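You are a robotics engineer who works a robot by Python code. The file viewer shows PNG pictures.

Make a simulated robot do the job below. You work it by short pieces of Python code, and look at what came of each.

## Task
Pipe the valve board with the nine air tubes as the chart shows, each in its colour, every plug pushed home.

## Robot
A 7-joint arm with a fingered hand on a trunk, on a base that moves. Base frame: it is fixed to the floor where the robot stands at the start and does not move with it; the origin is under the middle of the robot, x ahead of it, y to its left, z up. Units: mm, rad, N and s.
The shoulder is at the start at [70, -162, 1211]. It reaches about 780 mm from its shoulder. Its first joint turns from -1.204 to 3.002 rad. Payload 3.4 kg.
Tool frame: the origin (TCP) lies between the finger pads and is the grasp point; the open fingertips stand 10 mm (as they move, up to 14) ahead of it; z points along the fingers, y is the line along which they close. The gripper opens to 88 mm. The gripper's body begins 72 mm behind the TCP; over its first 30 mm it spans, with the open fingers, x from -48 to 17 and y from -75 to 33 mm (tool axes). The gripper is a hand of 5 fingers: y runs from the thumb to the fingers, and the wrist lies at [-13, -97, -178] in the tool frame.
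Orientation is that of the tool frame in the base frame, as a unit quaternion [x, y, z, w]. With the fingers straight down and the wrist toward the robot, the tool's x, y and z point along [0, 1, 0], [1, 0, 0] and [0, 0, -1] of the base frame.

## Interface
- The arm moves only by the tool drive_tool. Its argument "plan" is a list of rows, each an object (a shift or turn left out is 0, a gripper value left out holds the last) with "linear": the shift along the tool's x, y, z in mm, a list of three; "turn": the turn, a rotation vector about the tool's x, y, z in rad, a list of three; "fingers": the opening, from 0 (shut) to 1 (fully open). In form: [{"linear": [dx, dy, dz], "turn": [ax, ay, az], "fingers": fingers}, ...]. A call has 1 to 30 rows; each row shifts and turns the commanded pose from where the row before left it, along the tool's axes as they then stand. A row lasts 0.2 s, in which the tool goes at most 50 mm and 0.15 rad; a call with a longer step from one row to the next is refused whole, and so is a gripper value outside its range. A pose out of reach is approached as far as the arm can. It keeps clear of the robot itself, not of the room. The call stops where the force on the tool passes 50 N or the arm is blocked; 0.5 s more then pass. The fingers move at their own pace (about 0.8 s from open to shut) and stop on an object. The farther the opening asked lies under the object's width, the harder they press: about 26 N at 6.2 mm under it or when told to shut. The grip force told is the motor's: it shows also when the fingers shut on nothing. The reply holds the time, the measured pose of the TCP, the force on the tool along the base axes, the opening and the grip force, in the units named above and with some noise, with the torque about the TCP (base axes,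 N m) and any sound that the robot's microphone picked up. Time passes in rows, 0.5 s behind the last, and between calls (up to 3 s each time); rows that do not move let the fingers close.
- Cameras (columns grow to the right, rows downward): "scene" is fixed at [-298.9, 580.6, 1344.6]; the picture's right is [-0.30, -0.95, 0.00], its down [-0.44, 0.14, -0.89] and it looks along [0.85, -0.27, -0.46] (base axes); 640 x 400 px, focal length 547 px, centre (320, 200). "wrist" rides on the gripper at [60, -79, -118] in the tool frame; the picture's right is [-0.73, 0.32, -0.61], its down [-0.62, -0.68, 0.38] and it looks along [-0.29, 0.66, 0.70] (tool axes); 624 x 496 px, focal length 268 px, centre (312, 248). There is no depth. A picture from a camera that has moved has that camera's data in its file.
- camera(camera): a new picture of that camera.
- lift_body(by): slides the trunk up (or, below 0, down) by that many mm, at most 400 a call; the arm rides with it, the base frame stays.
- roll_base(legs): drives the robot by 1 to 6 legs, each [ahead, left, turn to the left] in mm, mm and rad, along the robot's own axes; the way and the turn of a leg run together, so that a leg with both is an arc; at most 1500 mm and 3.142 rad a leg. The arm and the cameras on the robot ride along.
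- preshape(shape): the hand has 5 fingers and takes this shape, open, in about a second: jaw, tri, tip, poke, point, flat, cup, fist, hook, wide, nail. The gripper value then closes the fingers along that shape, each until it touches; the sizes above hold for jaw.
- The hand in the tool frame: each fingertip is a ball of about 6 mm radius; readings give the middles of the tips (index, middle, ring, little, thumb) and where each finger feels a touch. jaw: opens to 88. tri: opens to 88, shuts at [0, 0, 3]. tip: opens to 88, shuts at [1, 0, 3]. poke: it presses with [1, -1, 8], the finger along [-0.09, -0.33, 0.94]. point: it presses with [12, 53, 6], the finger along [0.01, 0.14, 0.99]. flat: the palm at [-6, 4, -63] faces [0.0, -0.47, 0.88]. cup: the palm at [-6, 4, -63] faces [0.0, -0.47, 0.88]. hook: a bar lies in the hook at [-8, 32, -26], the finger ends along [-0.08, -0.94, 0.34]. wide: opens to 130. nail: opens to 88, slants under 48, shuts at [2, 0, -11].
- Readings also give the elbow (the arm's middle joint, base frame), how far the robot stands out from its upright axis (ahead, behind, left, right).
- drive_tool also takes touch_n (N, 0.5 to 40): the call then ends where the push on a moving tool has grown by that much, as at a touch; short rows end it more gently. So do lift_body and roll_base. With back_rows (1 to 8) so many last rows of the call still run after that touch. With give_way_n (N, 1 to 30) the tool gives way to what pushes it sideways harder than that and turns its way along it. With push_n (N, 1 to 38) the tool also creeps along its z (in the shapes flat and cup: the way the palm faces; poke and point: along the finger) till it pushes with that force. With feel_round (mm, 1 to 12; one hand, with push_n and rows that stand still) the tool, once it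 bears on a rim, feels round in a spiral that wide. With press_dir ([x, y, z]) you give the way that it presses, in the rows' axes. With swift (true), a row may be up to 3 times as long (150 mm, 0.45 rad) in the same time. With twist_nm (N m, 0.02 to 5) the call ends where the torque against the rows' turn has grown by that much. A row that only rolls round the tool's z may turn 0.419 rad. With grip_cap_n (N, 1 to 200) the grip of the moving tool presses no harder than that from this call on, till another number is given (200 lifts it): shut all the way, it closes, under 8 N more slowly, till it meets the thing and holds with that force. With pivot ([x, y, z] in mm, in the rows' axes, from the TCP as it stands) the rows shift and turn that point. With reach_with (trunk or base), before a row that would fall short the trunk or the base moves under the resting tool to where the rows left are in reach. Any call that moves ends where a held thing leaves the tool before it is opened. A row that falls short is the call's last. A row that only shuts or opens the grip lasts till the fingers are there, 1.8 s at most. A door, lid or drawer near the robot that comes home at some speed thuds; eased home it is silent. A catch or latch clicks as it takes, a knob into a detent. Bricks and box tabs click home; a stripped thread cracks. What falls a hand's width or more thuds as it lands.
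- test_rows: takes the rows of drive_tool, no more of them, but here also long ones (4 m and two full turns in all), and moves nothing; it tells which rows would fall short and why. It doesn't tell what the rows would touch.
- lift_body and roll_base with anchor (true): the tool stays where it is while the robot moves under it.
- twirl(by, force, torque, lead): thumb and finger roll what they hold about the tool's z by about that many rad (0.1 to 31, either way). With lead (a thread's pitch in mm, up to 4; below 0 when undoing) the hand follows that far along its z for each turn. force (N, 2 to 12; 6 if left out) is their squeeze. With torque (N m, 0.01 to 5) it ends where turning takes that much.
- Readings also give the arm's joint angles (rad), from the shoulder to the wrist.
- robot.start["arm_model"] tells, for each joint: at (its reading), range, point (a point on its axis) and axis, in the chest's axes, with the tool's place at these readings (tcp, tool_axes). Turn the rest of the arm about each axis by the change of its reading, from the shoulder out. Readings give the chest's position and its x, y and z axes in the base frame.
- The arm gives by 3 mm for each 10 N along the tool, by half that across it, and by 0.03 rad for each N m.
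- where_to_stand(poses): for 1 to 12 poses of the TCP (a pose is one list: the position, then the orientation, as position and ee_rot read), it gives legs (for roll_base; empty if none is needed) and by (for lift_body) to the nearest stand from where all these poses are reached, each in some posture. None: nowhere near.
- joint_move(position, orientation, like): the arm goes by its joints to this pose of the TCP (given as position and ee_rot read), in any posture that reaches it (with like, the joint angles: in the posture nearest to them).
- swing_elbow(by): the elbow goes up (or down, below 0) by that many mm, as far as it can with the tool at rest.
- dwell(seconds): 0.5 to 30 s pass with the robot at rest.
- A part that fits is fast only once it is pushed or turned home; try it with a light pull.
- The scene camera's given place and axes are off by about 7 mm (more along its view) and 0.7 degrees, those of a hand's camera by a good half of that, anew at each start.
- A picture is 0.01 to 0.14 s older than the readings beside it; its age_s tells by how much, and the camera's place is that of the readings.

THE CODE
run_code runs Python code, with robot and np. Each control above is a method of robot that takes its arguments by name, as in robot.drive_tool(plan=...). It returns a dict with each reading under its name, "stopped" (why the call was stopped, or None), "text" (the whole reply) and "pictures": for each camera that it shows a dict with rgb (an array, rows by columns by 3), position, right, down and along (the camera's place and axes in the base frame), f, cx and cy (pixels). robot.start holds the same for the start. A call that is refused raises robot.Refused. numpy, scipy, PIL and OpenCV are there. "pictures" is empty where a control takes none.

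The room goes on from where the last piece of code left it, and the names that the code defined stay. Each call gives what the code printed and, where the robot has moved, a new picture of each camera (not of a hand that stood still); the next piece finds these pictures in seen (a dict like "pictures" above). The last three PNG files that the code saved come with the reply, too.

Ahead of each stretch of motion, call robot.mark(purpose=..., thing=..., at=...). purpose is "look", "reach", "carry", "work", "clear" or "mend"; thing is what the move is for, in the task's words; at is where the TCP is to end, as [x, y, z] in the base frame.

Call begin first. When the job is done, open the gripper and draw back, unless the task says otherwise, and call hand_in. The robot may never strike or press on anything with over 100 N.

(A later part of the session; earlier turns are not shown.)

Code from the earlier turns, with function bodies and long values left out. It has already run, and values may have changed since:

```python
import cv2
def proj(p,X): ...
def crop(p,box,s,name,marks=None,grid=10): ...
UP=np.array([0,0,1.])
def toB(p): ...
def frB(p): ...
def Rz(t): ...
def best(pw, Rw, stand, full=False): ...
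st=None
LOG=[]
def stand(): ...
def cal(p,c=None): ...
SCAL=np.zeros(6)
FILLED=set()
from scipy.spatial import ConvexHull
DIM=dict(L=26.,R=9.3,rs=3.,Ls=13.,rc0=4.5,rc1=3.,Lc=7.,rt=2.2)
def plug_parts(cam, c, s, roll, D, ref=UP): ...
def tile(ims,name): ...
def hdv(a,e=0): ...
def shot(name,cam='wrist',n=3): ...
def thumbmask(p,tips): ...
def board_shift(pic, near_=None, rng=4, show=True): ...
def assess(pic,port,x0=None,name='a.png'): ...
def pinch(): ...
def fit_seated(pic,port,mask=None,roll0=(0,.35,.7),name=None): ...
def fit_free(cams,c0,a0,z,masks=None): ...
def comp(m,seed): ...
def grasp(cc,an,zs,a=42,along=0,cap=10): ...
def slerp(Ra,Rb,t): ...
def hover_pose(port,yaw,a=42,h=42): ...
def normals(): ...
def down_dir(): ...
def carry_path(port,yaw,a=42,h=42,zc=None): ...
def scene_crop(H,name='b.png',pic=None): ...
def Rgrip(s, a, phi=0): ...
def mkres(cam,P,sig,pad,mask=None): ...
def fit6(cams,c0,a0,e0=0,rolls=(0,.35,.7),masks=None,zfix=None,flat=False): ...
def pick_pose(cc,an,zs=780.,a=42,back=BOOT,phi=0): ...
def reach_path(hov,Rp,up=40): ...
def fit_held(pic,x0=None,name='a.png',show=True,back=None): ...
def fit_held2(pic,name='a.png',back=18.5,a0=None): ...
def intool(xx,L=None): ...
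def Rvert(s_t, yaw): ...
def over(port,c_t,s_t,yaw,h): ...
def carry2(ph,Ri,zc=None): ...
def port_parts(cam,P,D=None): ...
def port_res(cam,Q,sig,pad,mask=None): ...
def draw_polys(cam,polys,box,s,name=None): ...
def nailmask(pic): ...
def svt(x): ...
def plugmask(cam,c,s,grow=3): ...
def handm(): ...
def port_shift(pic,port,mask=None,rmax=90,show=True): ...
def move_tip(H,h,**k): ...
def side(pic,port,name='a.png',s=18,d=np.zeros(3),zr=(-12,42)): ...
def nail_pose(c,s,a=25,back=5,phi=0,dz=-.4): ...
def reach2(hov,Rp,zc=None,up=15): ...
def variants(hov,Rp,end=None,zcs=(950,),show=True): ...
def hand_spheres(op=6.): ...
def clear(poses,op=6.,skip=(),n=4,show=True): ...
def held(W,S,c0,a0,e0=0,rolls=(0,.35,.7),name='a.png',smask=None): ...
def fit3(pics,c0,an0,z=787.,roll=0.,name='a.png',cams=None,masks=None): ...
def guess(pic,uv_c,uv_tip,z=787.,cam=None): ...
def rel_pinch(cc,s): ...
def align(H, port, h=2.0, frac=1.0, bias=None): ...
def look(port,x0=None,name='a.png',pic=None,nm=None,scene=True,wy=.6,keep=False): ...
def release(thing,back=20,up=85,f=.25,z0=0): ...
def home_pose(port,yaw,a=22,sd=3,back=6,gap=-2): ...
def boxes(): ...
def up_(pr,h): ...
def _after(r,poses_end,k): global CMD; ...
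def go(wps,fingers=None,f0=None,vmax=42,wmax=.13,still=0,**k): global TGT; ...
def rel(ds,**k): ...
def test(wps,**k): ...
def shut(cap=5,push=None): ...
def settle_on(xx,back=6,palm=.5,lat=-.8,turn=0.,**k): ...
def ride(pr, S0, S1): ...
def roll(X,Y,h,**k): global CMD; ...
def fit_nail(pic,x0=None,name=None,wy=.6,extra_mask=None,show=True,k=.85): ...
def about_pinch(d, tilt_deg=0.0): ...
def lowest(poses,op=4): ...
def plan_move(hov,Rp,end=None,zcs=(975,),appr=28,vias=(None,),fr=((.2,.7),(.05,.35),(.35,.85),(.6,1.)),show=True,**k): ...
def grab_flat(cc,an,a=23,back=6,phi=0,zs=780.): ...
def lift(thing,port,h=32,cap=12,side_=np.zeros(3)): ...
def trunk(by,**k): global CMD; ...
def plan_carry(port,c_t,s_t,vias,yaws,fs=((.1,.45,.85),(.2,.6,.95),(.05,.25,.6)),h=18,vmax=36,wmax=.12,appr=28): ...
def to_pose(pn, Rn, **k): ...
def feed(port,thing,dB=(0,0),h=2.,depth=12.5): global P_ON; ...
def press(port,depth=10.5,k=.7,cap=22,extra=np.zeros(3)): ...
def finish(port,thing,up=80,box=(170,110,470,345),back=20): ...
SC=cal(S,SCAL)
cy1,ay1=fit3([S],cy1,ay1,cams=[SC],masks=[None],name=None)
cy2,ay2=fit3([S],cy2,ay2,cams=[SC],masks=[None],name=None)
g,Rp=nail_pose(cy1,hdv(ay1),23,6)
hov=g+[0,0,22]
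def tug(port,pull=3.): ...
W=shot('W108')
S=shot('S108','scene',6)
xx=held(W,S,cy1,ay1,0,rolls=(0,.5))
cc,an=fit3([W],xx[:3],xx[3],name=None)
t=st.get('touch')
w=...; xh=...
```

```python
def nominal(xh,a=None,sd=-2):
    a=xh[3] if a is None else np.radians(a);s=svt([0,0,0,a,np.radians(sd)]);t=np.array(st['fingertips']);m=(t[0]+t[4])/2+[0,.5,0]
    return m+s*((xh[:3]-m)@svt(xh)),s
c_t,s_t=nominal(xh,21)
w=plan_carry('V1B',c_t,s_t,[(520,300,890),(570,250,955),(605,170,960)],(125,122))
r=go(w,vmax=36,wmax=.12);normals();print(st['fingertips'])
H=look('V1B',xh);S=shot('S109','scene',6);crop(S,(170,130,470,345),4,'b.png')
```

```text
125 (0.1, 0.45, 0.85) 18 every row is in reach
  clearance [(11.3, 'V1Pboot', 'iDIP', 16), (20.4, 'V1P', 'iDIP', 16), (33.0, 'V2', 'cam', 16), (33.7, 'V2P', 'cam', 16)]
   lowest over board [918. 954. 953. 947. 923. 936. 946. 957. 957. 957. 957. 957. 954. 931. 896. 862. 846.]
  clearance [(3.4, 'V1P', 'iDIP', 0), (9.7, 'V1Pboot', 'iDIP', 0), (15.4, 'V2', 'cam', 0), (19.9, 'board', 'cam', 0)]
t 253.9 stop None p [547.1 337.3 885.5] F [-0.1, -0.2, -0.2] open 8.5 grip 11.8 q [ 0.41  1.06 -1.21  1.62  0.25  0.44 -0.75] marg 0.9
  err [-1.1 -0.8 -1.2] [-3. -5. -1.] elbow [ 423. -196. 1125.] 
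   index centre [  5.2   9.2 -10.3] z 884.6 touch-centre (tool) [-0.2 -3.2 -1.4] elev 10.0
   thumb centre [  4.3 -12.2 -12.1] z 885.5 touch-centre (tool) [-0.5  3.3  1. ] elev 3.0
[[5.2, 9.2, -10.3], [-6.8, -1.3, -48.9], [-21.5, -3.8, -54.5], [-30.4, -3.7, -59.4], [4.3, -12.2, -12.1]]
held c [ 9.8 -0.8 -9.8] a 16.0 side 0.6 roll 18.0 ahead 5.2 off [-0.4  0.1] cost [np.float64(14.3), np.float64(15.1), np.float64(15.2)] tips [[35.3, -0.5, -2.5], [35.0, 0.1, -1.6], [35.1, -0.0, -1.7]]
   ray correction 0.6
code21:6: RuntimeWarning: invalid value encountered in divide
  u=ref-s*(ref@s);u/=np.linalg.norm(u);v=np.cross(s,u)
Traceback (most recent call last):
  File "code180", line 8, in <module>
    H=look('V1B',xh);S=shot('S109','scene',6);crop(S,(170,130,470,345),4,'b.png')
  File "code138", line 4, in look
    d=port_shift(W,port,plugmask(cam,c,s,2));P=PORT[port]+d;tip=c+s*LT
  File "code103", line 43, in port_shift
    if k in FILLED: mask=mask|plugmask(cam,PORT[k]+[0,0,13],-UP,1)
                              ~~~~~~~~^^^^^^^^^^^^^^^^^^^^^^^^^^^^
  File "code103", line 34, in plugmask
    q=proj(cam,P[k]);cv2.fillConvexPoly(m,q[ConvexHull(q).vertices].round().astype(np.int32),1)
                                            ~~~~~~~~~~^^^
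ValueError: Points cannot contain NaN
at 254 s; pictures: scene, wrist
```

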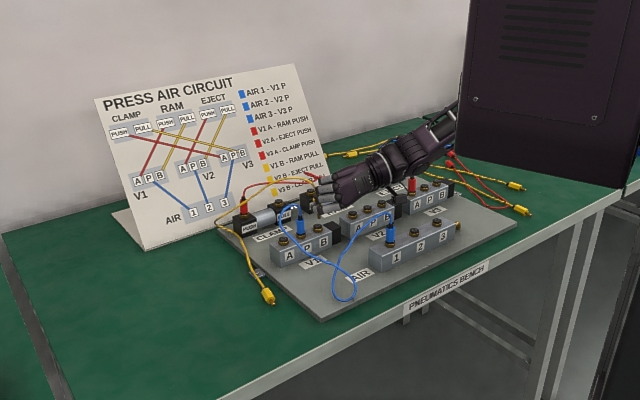

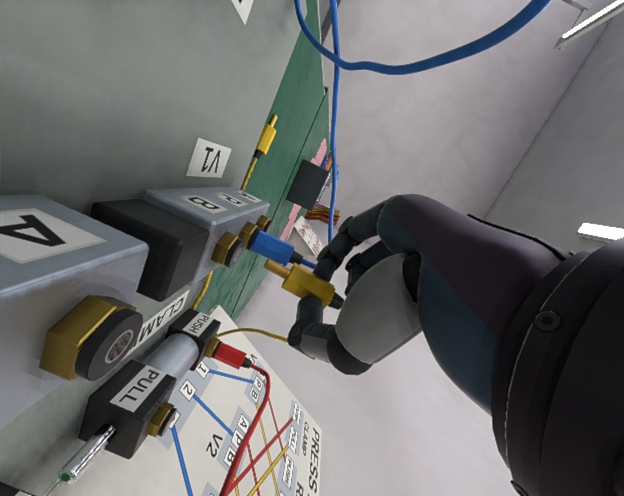

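```python
def plugmask(cam,c,s,grow=3):
    P=plug_parts(cam,c,s,0,DIM,ref=np.array([1.,0,0]) if abs(s[2])>.9 else UP);m=np.zeros(cam['rgb'].shape[:2],np.uint8)
    if (c-cam['position'])@cam['along']<35: return m>0
    for k in('body','stem','cone') if abs(s[2]+1)>1e-9 else('body','cone'):
        q=proj(cam,P[k]);cv2.fillConvexPoly(m,q[ConvexHull(q).vertices].round().astype(np.int32),1)
    return cv2.dilate(m,np.ones((2*grow+1,2*grow+1),np.uint8))>0
H=look('V1B',xh);S=shot('S109','scene',6);crop(S,(170,130,470,345),4,'b.png')
```

```text
held c [ 9.8 -0.8 -9.8] a 16.1 side 0.7 roll 18.0 ahead 5.2 off [-0.3  0.1] cost [np.float64(14.8), np.float64(14.9), np.float64(15.9)] tips [[35.2, -0.5, -2.5], [35.3, -0.5, -2.5], [35.1, -0.0, -1.7]]
   ray correction 0.6
port shift [-1.4  0.8 -0.4] ['V1A', 'V1P', 'V1B', 'V2A'] cost 14.1
tip-port (bench) [-3.2 -0.8 16.5] axis [-0.09 -0.02 -1.  ] tilt 5.4
at 254 s; pictures: a.png, b.png
```

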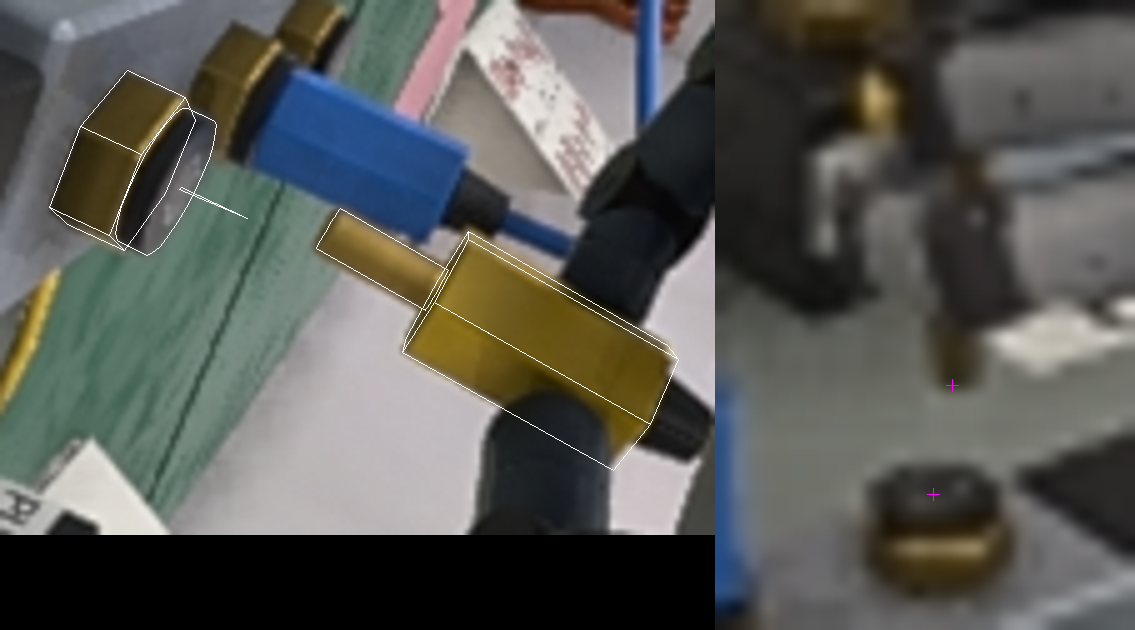

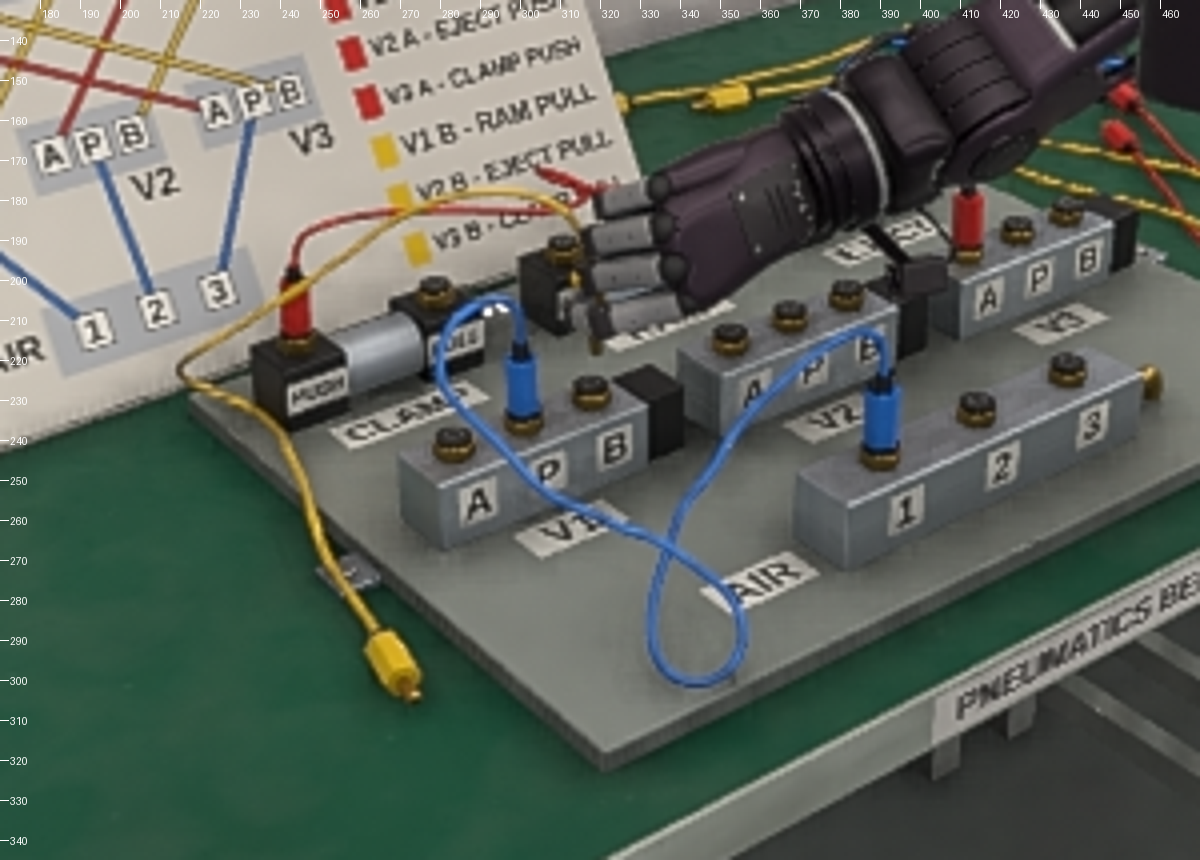

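```python
pn,Rn=align(H,'V1B',2.,frac=.8);clear([(pn-[0,0,18],Rn)],op=0,skip=('V1B',))
r=to_pose(pn,Rn,vmax=9,wmax=.08);print(st.get('touch'))
H=look('V1B',H['x'],keep=True)
```

```text
clearance [(3.7, 'V1P', 'iDIP', 0), (10.1, 'V1Pboot', 'iDIP', 0), (13.9, 'V2', 'cam', 0), (15.0, 'board', 'cam', 0)]
t 255.0 stop None p [547.1 337.8 872.9] F [-0.6, 0.1, 0.0] open 8.5 grip 12.0 q [ 0.33  1.   -1.14  1.55  0.25  0.49 -0.87] marg 0.93
  err [-1.  -0.4  0.6] [-1. -3. -1.] elbow [ 417. -188. 1110.] 
[[4.9, 5.7, -10.3], None, None, None, [4.9, -8.5, -11.5]]
port shift [-1.   0.6  0.5] ['V1A', 'V1P', 'V1B', 'V2A'] cost 16.1
tip-port (bench) [-1.   0.2  2.1] axis [-0.02 -0.01 -1.  ] tilt 1.0
at 258 s; pictures: scene, wrist, a.png
```

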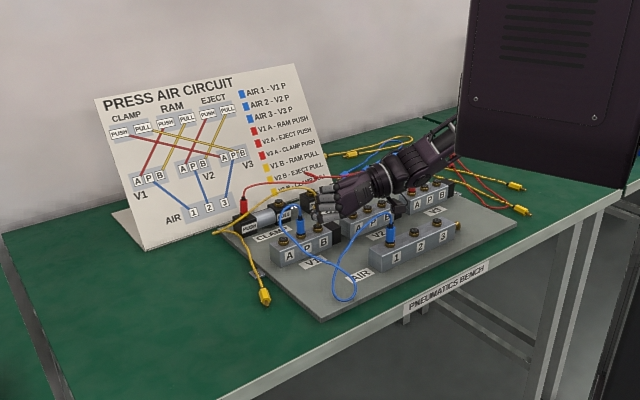

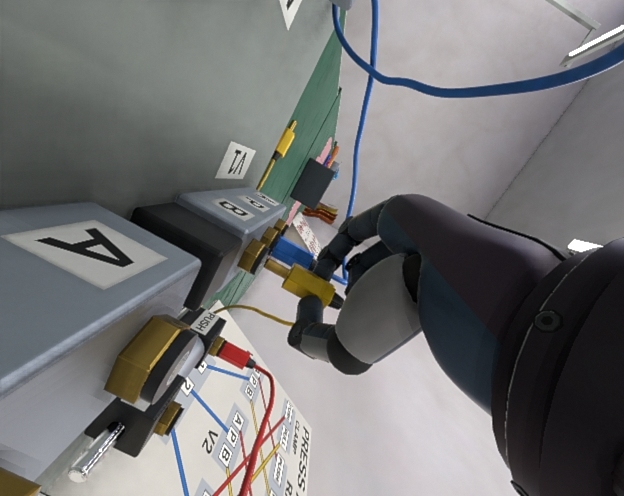

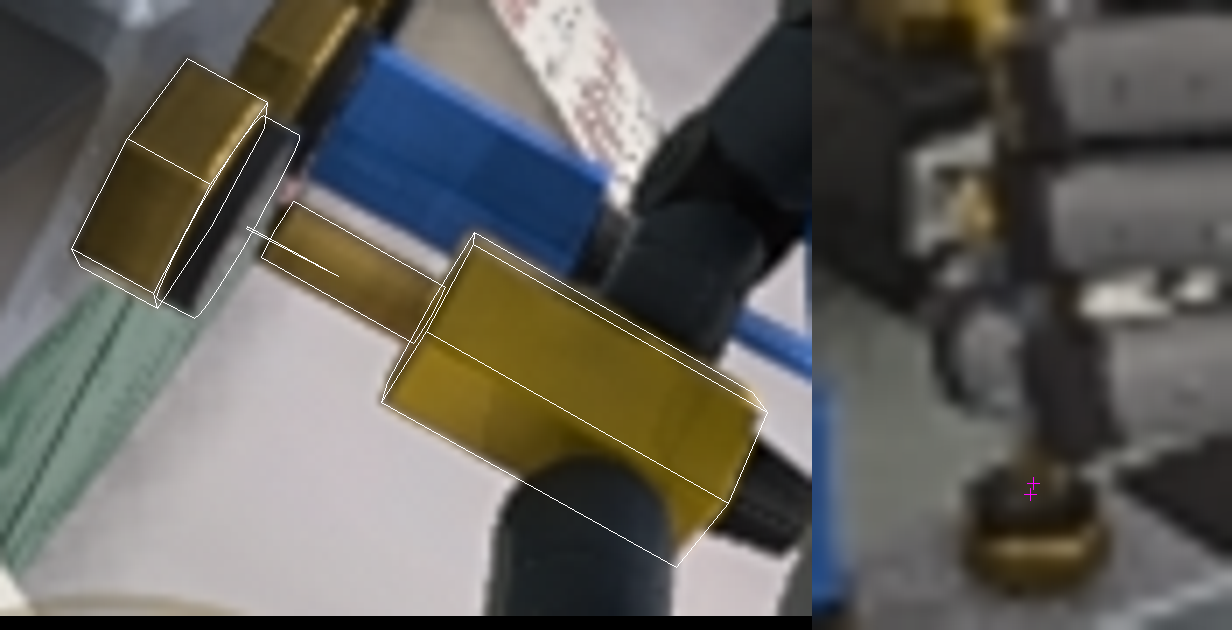

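```python
i0=feed('V1B',"yellow tube plug into V1 B",(.8,0))
```

```text
t 259.2 stop None p [547.7 338.  860.3] F [-0.2, 0.6, 6.3] open 8.5 grip 12.2 q [ 0.33  0.97 -1.15  1.48  0.24  0.52 -0.87] marg 0.89
  moved [  0.6   0.2 -12.6] asked [  0.8   0.3 -14.5]  [4.8, 8.2, -10.2] [2.6, -12.7, -11.5] 
   index centre [  4.8   8.2 -10.2] z 858.6 touch-centre (tool) [ 0.7 -1.9 -1.3] elev -7.0
   thumb centre [  2.6 -12.7 -11.5] z 861.2 touch-centre (tool) [0.6 4.9 0.3] elev -8.0
  drift [ -0.2  -0.1 -12.6]
at 259 s; pictures: scene, wrist, a.png
```

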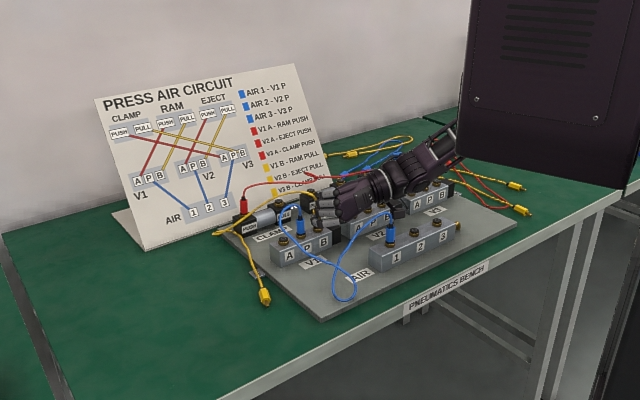

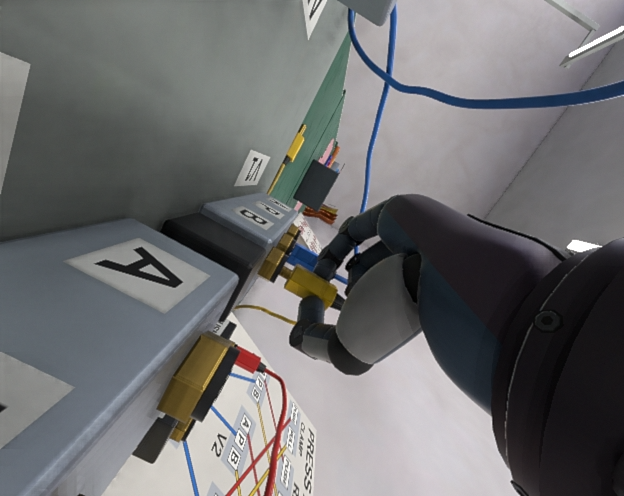

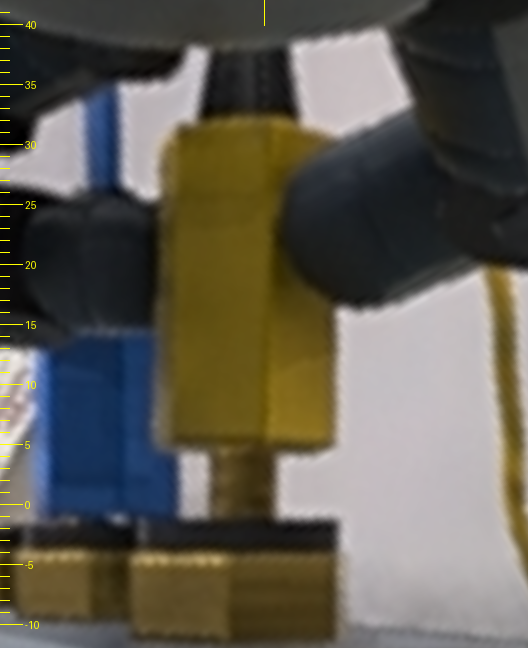

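```python
i0=press('V1B',depth=5.8+(20-st['force'][2])*.55)
```

```text
t 260.4 stop None p [548.4 337.5 851.2] F [1.2, -1.8, 16.5] open 7.5 grip 22.3 q [ 0.33  0.95 -1.16  1.44  0.23  0.55 -0.87] marg 0.86
  moved [ 0.7 -0.5 -9.1] asked [  0.1   0.  -13.3]  [3.3, 9.1, -10.2] [0.9, -10.8, -13.0] snap
   index centre [  3.3   9.1 -10.2] z 851.0 touch-centre (tool) [-0.6 -3.2 -1.1] elev 15.0
   thumb centre [  0.9 -10.8 -13. ] z 854.1 touch-centre (tool) [-0.8  3.   1.2] elev 7.0
at 260 s; pictures: scene, wrist, a.png
```

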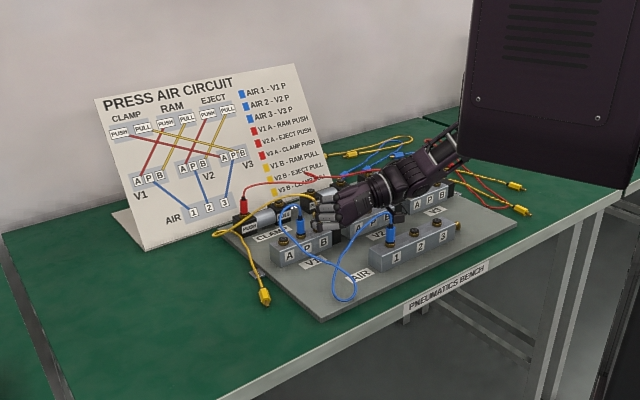

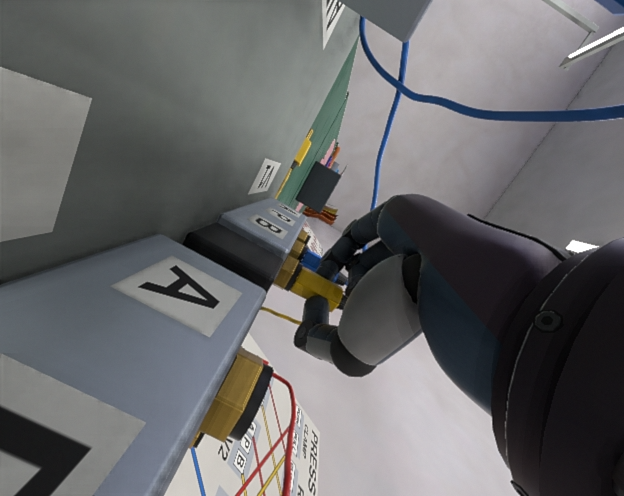

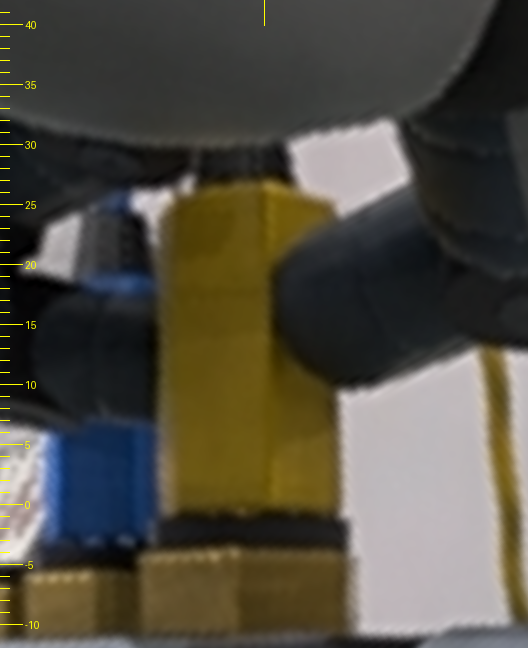

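```python
W,S=finish('V1B',"yellow tube plug in V1 B",up=85)
SC=cal(S,SCAL);crop(S,(235,270,295,320),12,'c.png',grid=5)
```

```text
t 261.3 stop None p [548.6 337.5 854.5] F [-1.8, -0.7, 0.0] open 7.4 grip 21.9 q [ 0.33  0.96 -1.15  1.46  0.23  0.53 -0.87] marg 0.88
  moved [0.2 0.  3.3] asked [ 0.3 -0.4  9.2]  [2.5, 8.6, -10.1] [1.3, -11.1, -13.0] 
t 261.8 stop None p [547.7 338.2 854. ] F [-0.7, -1.7, -2.8] open 7.2 grip 21.9 q [ 0.33  0.96 -1.15  1.47  0.23  0.53 -0.87] marg 0.88
  moved [-0.9  0.7 -0.5] asked [0.  0.  1.6]  [4.3, 8.2, -11.1] [2.4, -12.1, -13.2] 
t 263.7 stop None p [535.7 315.9 940.9] F [0.3, 0.5, -0.3] open 22.9 grip 0.0 q [ 0.25  1.21 -1.03  1.86  0.31  0.36 -0.87] marg 0.65
  moved [-12.  -22.3  86.9] asked [-14.  -19.5  85. ]  [1.8, 16.9, -10.8] [2.1, -17.1, -10.4] 
None None
at 264 s; pictures: scene, wrist, a.png, b.png, c.png
```

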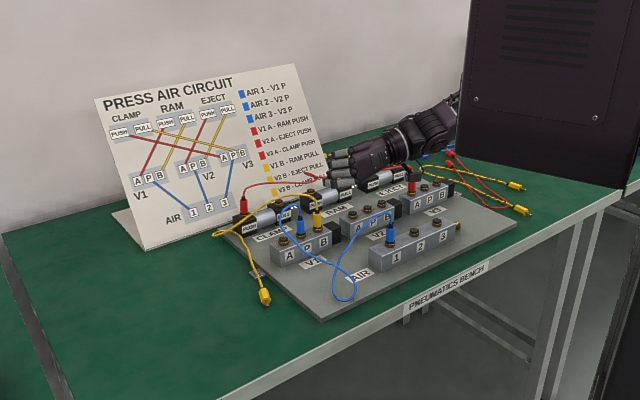

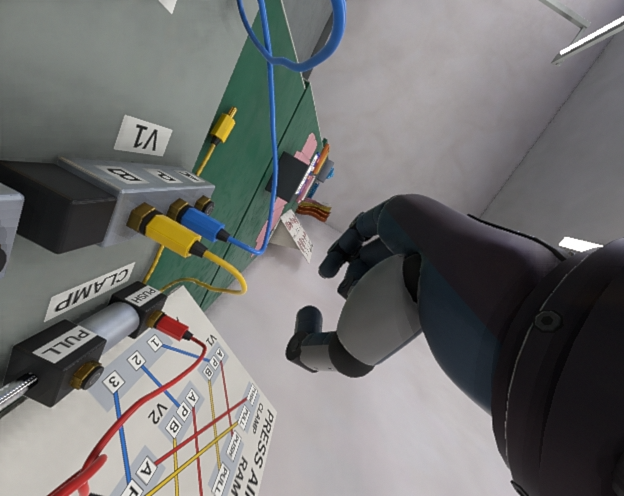

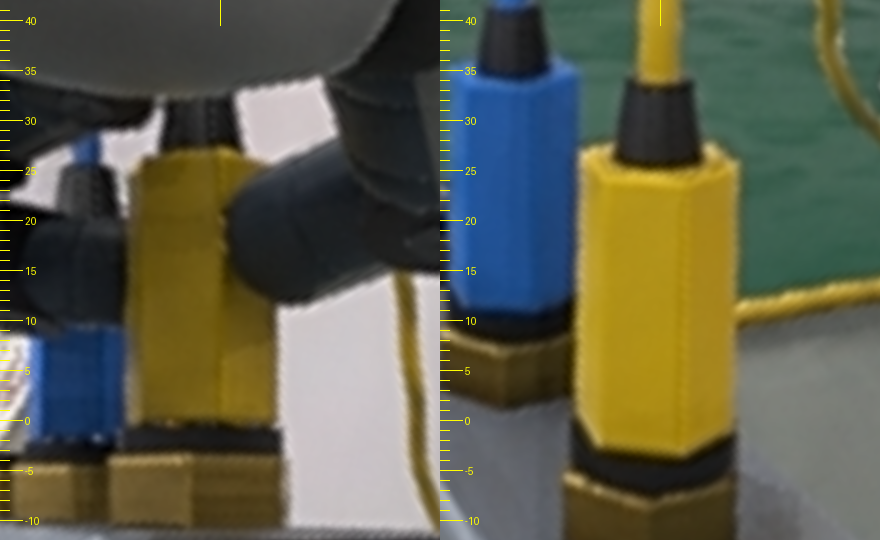

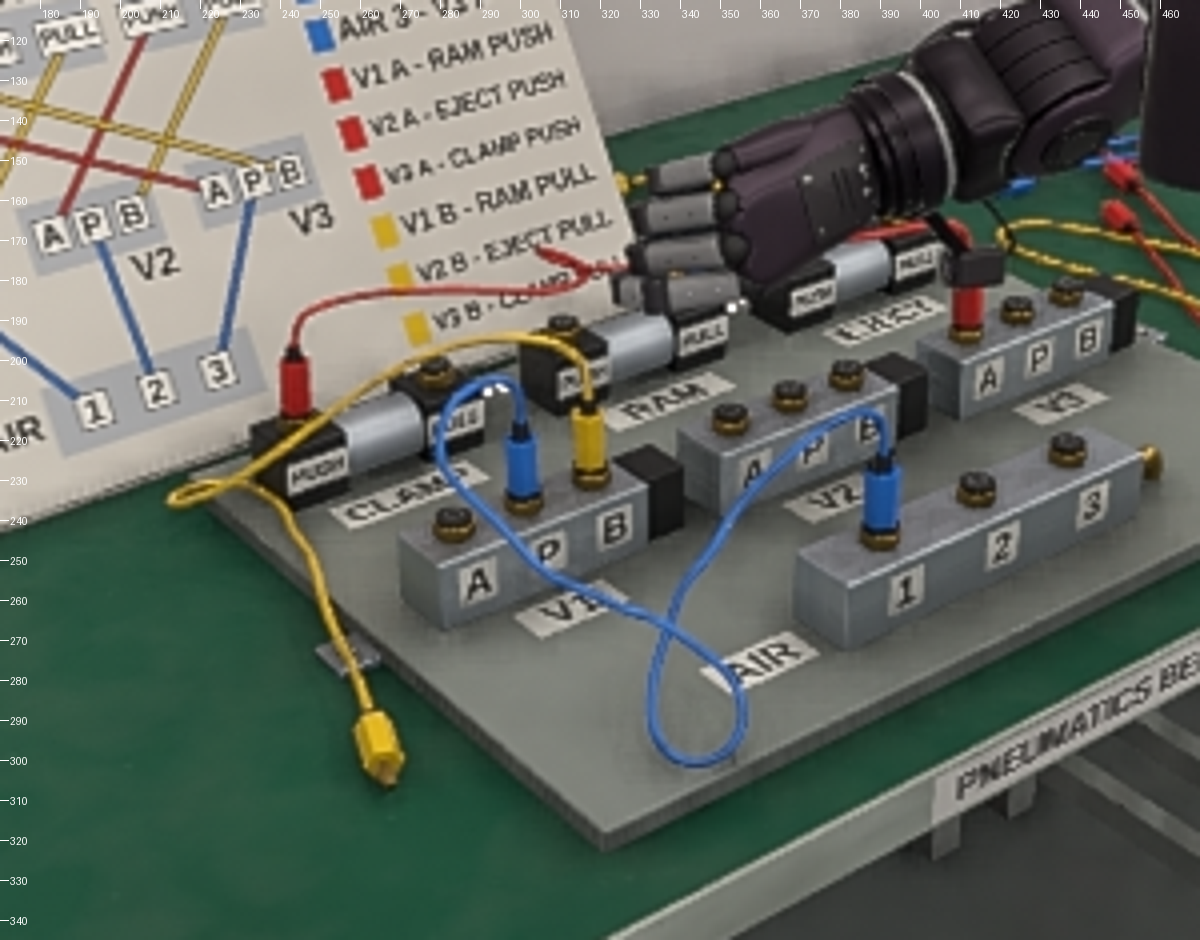

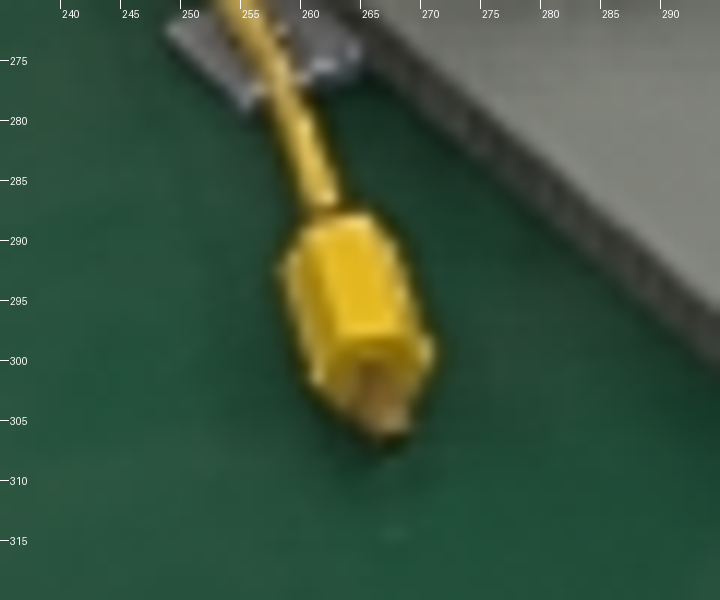

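```python
cc,an=guess(S,(264.5,295),(266.8,305),cam=SC)
xx=held(W,S,cc,an,0,rolls=(0,.5));print(toB(xx[:3]))
for ph_ in (0,4,7):
    g,Rp=nail_pose(xx[:3],hdv(xx[3]),23,6,ph_,dz=-.4+ph_*.25);print(ph_,end='');clear([(g,Rp)],op=5)
print(best(g,Rp,stand()),[round(best(*home_pose('RAMpull',y_),stand()),2) for y_ in (110,122)],[round(best(*home_pose('RAMpull',y_),stand()[:3]+(1200,)),2) for y_ in (110,122)],best(g,Rp,stand()[:3]+(1200,)))
```

```text
costs [(np.float64(16.6), np.float64(-3.0)), (np.float64(16.4), np.float64(57.0))]
c [428.6 454.  786.4] ang [179.   -1.7  57.2] pinch: along -107.9 lat -168.6 toward palm 89.6 | a -70.2 side 55.3
[556.08 283.93 786.45]
0  clearance [(-6.9, 'board', 'tIP', 0), (-0.6, 'table', 'ttip', 0), (2.0, 'V1Pboot', 'cuff', 0), (10.1, 'V1P', 'cuff', 0)]
4  clearance [(-5.1, 'board', 'tIP', 0), (-1.3, 'table', 'iDIP', 0), (9.9, 'V1Pboot', 'cuff', 0), (18.1, 'V1P', 'cuff', 0)]
7  clearance [(-2.6, 'board', 'tIP', 0), (-2.2, 'table', 'iDIP', 0), (16.1, 'V1Pboot', 'cuff', 0), (21.0, 'V1', 'thenar', 0)]
0.8119894867140577 [np.float64(0.45), -9] [np.float64(0.76), np.float64(0.44)] 0.8342872206505123
at 264 s; pictures: a.png
```

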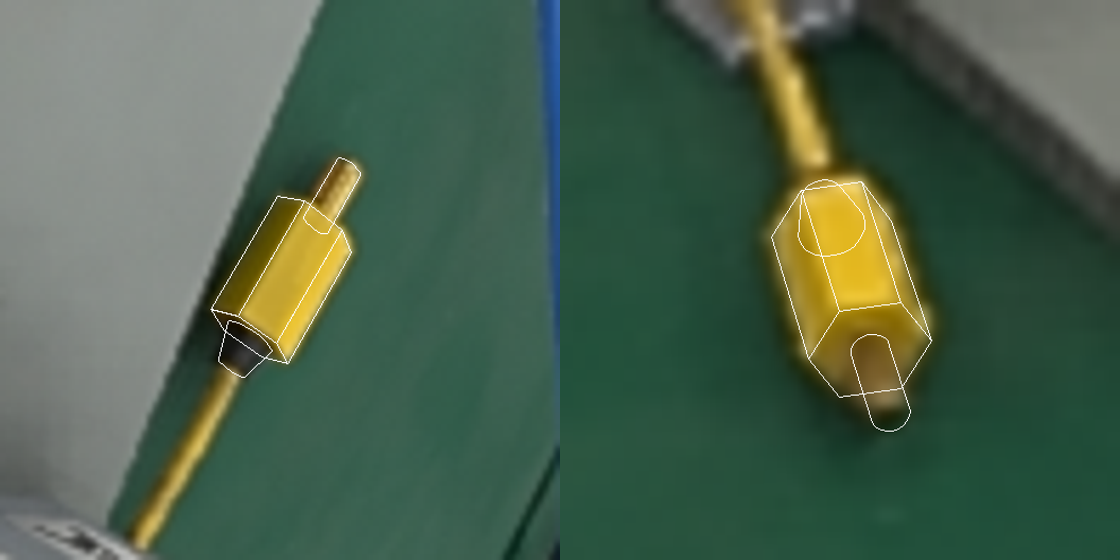

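```python
cy2=xx[:3].copy();cy2[2]=787;ay2=xx[3]
g,Rp=nail_pose(cy2,hdv(ay2),21,5.5,3);g=g+Rp[:,1]*2.5;hov=g+[0,0,22]
w=plan_move(hov+[0,0,80],Rp,None,zcs=(965,),appr=20)
clear([(hov,Rp)],op=6)
robot.mark(purpose='reach',thing="yellow tube's second plug",at=g.tolist())
r=go(w,fingers=.26);r=trunk(-80);print(toB(np.array(st['elbow'])),st.get('touch'))
W=shot('W110');S=shot('S110','scene',6)
cc,an=fit3([W],cy2,ay2,name=None);d=rel_pinch(cc,hdv(an))
cw=cal(W);E=np.array([frB(np.array([X_,246.5,792.])) for X_ in np.arange(500,620,10)])
crop(W,(180,230,420,450),4,'a.png',marks=proj(cw,E))
```

```text
965 None 0.2 0.7 16 every row is in reach
  clearance [(60.9, 'V1Bboot', 'ttip', 0), (67.0, 'AIR1boot', 'cam', 1), (68.3, 'V1Pboot', 'iDIP', 0), (71.7, 'AIR2', 'cam', 0)]
   lowest over board [903. 921. 940. 955. 959. 961. 962. 963. 964. 966. 964. 948. 933. 921. 923. 905.]
  clearance [(15.6, 'board', 'tIP', 0), (20.6, 'table', 'iDIP', 0), (27.5, 'V1Pboot', 'cuff', 0), (33.9, 'V1', 'tbase', 0)]
t 267.6 stop None p [432.  456.9 877.5] F [0.1, -0.5, -0.5] open 22.9 grip 0.0 q [ 0.73  0.59 -1.16  1.59  1.26 -0.87  0.01] marg 0.54
  err [ 0.1  0.1 -0. ] [ 0. -1.  0.] elbow [ 492.  -60. 1089.] 
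t 269.1 stop None p [432.7 456.3 799.5] F [0.2, 0.4, -0.9] open 22.9 grip 0.0 q [ 0.73  0.6  -1.15  1.6   1.25 -0.88  0.01] marg 0.54
[ 491.02  -61.79 1008.4 ] None
lying [427.1 454.1] heading 179.7 cost 16.5
pinch along -7.6 lat 1.5 up 23.1 tips z [np.float64(809.3), np.float64(810.8)]
at 269 s; pictures: scene, wrist, a.png
```

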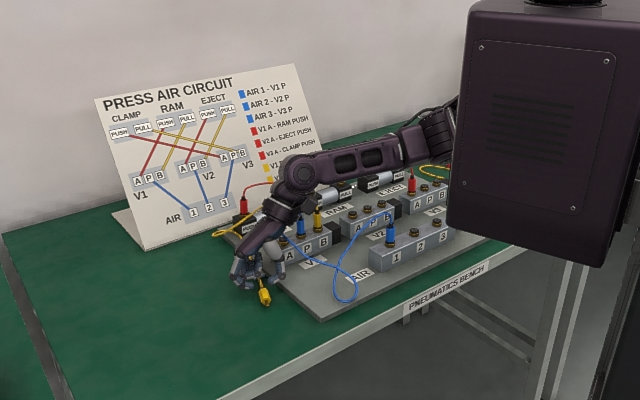

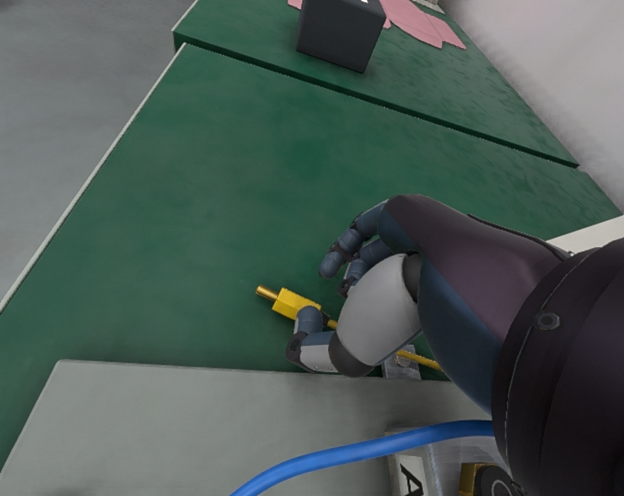

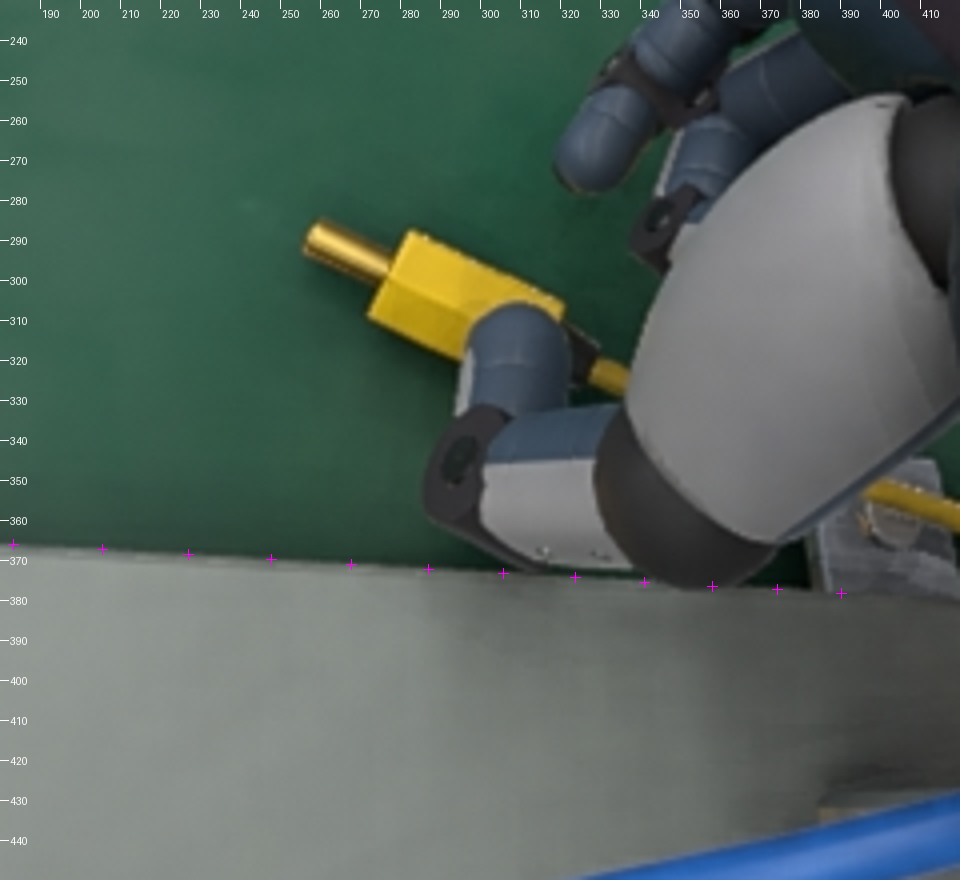

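```python
g,Rp=nail_pose(cc,hdv(an),21,5.5,3);yv=Rp[:,1].copy();yv[2]=0
wl=[(g+yv*1.2+[0,0,8],Rp),(g+yv*4.5+[0,0,5.5],Rp),(g+yv*7+[0,0,2],Rp)]
for q in wl: clear([q],op=5,n=3)
r=go(wl[:1],vmax=10,touch_n=3)
r=rel([wl[1][0]-wl[0][0],wl[2][0]-wl[0][0]],touch_n=3);print(st.get('touch'))
W=shot('W111');S=shot('S111','scene',6)
xx=held(W,S,cc+yv*3,an,0,rolls=(0,.5));d=rel_pinch(xx[:3],hdv(xx[3]))
```

```text
clearance [(2.1, 'board', 'tIP', 0), (6.7, 'table', 'iDIP', 0), (18.1, 'V1Pboot', 'cuff', 0)]
  clearance [(1.6, 'board', 'tIP', 0), (4.2, 'table', 'iDIP', 0), (18.6, 'V1Pboot', 'cuff', 0)]
  clearance [(0.7, 'table', 'iDIP', 0), (1.5, 'board', 'tIP', 0), (16.8, 'V1Pboot', 'wrist', 0)]
t 270.2 stop None p [430.3 456.6 783.9] F [0.3, 0.1, 0.0] open 22.9 grip 0.2 q [ 0.71  0.58 -1.16  1.56  1.26 -0.85 -0.04] marg 0.56
  err [-0.   0.9  0.2] [ 0.  1. -2.] elbow [ 487.  -58. 1002.] 
t 271.1 stop None p [431.2 462.1 776.9] F [-0.7, -0.4, 0.6] open 22.9 grip 0.1 q [ 0.71  0.55 -1.16  1.51  1.27 -0.85 -0.06] marg 0.57
  moved [ 0.9  5.5 -7. ] asked [ 0.   5.8 -6. ]  [1.8, 16.9, -10.8] [2.1, -17.1, -10.4] 
None
  costs [(np.float64(13.4), np.float64(-7.0)), (np.float64(14.2), np.float64(-6.0))]
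c [427.4 459.  787.6] ang [179.9  -1.3  -6.9] pinch: along -5.8 lat 3.6 toward palm -0.0 | a 22.4 side -0.3
pinch along -5.8 lat 3.6 up -0.1 tips z [np.float64(786.7), np.float64(788.2)]
at 271 s; pictures: scene, wrist, a.png
```

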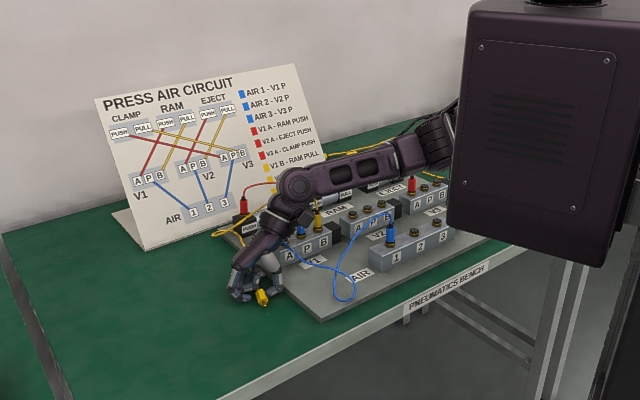

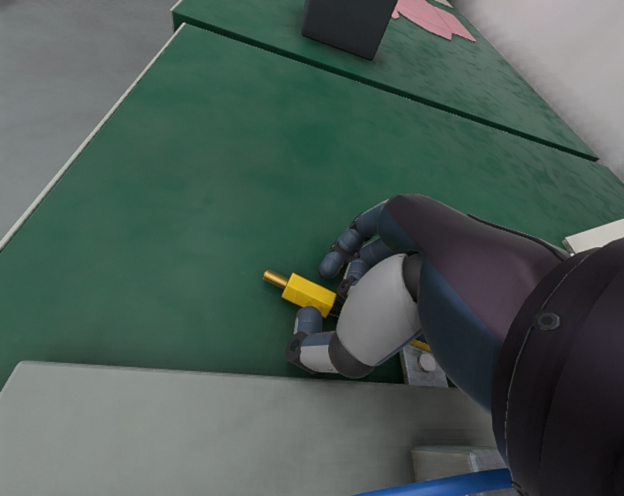

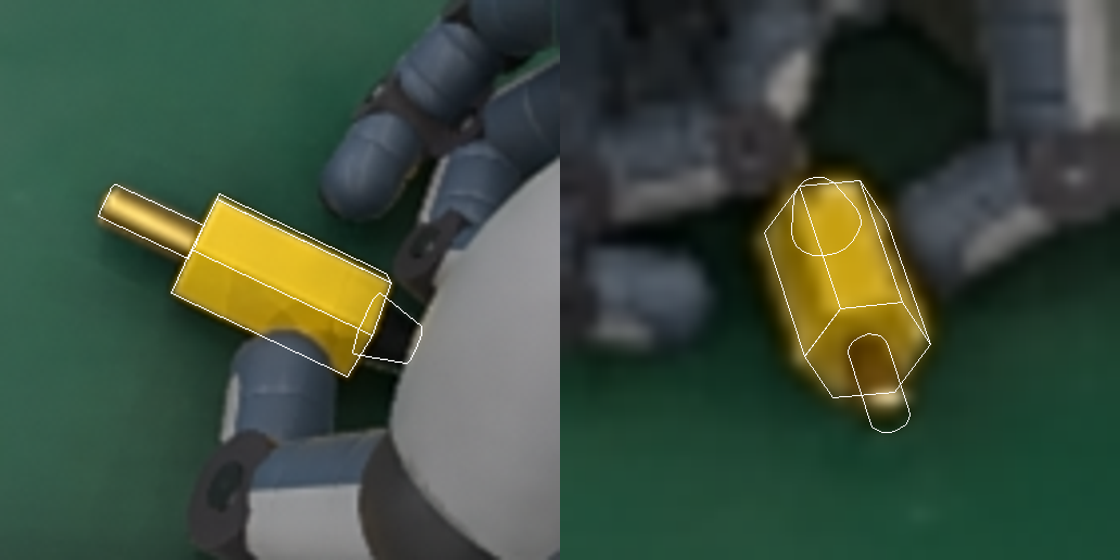

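```python
r=shut(5,1.5)
t=st.get('touch')
if t and t[0] and t[4] and st['opening']>6:
    xh=lift("yellow tube's second plug to RAM PULL",'RAMpull',side_=yv*3);c_t,s_t=nominal(xh,21)
    w=plan_carry('RAMpull',c_t,s_t,[(585,295,910),(660,240,990),(715,90,990)],(112,106,118))
```

```text
t 273.1 stop None p [430.1 463.4 776.5] F [0.5, -0.2, 1.9] open 11.8 grip 5.2 q [ 0.71  0.55 -1.16  1.5   1.27 -0.84 -0.07] marg 0.57
   [2.7, 10.5, -10.7] [2.5, -13.4, -11.6]
   index centre [  2.7  10.5 -10.7] z 786.9 touch-centre (tool) [-1.1 -4.3 -0.1] elev -1.0
   thumb centre [  2.5 -13.4 -11.6] z 788.9 touch-centre (tool) [-1.1  4.9  0.9] elev -17.0
t 274.8 stop None p [432.1 465.6 806.1] F [1.0, -0.7, 0.8] open 8.5 grip 12.1 q [ 0.74  0.57 -1.14  1.6   1.26 -0.9   0.02] marg 0.51
  moved [ 2.   2.2 29.6] asked [ 0.  3. 32.]  [4.2, 9.1, -11.3] [2.2, -12.3, -12.1] 
   index centre [  4.2   9.1 -11.3] z 817.7 touch-centre (tool) [-0.2 -3.5  0.5] elev -6.0
   thumb centre [  2.2 -12.3 -12.1] z 818.8 touch-centre (tool) [-0.6  3.1  1.4] elev -29.0
held c [ 8.4 -1.2 -9.3] a 21.2 side -6.3 roll 12.0 ahead 5.7 off [-0.7 -0.4] cost [np.float64(11.1), np.float64(11.1), np.float64(11.1), np.float64(11.1)] tips [[32.9, -4.1, 0.3], [32.9, -4.1, 0.3], [32.9, -4.1, 0.2]]
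   ray correction 0.1
112 (0.1, 0.45, 0.85) 21 every row is in reach
  clearance [(22.3, 'V3Aboot', 'cam', 17), (22.7, 'V3A', 'cam', 19), (24.8, 'V3P', 'cam', 19), (26.2, 'V3', 'cam', 19)]
   lowest over board [870. 904. 938. 962. 941. 955. 968. 983. 991. 990. 990. 989. 988. 982. 963. 938. 914. 889. 862. 846.]
  clearance [(4.9, 'V3', 'cam', 0), (12.5, 'V3P', 'cam', 0), (16.1, 'V3Aboot', 'cuff', 0), (19.8, 'board', 'cam', 0)]
at 275 s; pictures: scene, wrist, a.png
```

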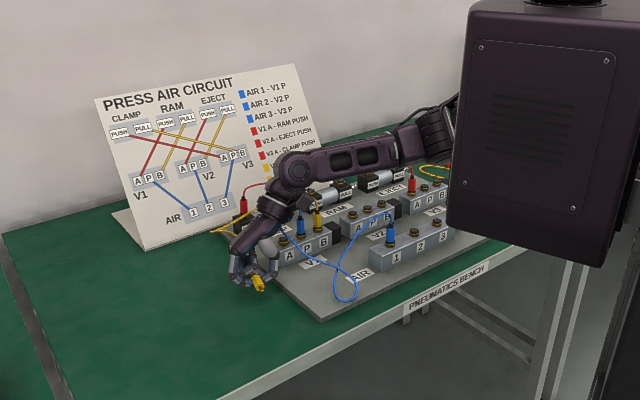

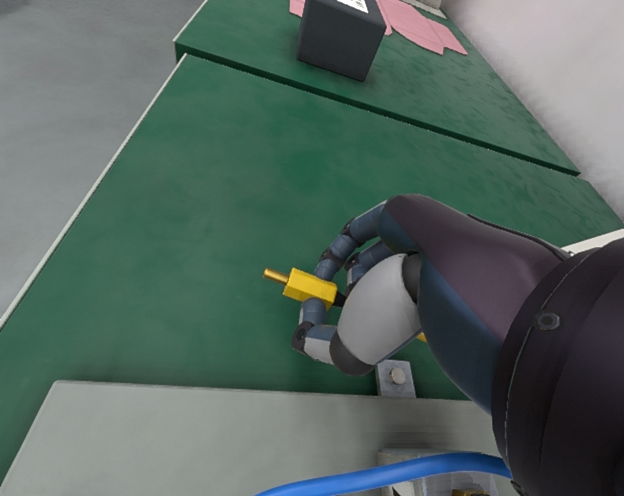

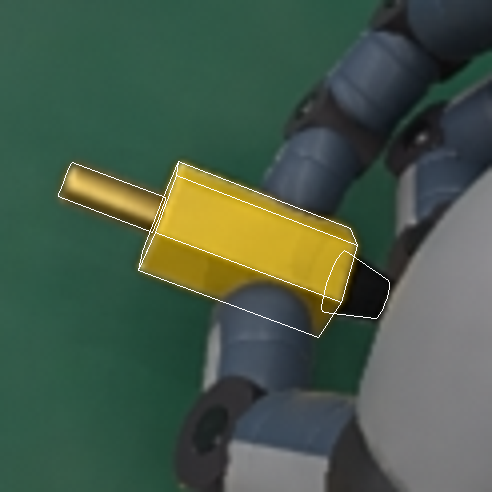

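```python
w2=plan_carry('RAMpull',c_t,s_t,[(585,295,910),(660,240,990),(715,90,990)],(119,116))
w=w2 or w
r=go(w,vmax=36,wmax=.12);normals();print(st['fingertips'],st.get('touch'))
H=look('RAMpull',xh);S=shot('S112','scene',6);crop(S,(170,110,470,325),4,'b.png')
```

```text
119 (0.1, 0.45, 0.85) 21 every row is in reach
  clearance [(36.3, 'V3', 'cam', 19), (36.5, 'V3Aboot', 'cam', 17), (37.4, 'V3P', 'cam', 19), (40.8, 'V3A', 'cam', 19)]
   lowest over board [870. 905. 939. 946. 941. 955. 967. 982. 991. 990. 989. 989. 988. 981. 964. 939. 914. 890. 862. 846.]
  clearance [(19.8, 'board', 'cam', 0), (20.1, 'RAM', 'ttip', 0), (20.2, 'V3', 'cam', 0), (25.3, 'EJpush', 'tbase', 0)]
t 279.6 stop None p [722.1 232.2 886.2] F [0.5, -0.2, -0.5] open 8.1 grip 11.7 q [ 0.2   0.9  -0.12  1.14  2.27 -1.09 -2.93] marg 0.07
  err [-2.9  0.  -0.3] [ 2. -4. -0.] elbow [ 409. -185. 1019.] 
   index centre [  3.8   9.2 -10.2] z 886.6 touch-centre (tool) [-0.2 -2.5 -1.5] elev 13.0
   thumb centre [  3.8 -11.9 -11.6] z 886.4 touch-centre (tool) [ 0.5  4.7 -0.2] elev -3.0
[[3.8, 9.2, -10.2], [-6.9, -2.2, -47.9], [-21.6, -3.0, -54.8], [-31.0, -5.4, -59.3], [3.8, -11.9, -11.6]] [[3.6, 6.7, -11.7], None, None, None, [4.3, -7.2, -11.8]]
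held c [  9.6  -1.2 -10.6] a 20.2 side 2.4 roll 18.0 ahead 5.5 off [0.4 1.7] cost [np.float64(18.2), np.float64(19.0), np.float64(19.0)] tips [[34.4, -0.1, -1.4], [34.6, -0.7, -2.2], [34.6, -0.7, -2.1]]
   ray correction 2.1
port shift [-2.9  0.9 -0.6] ['RAMpush', 'RAMpull', 'EJpush'] cost 10.7
tip-port (bench) [-1.2  3.1 17.9] axis [-0.05  0.06 -1.  ] tilt 4.3
at 280 s; pictures: scene, wrist, a.png, b.png
```

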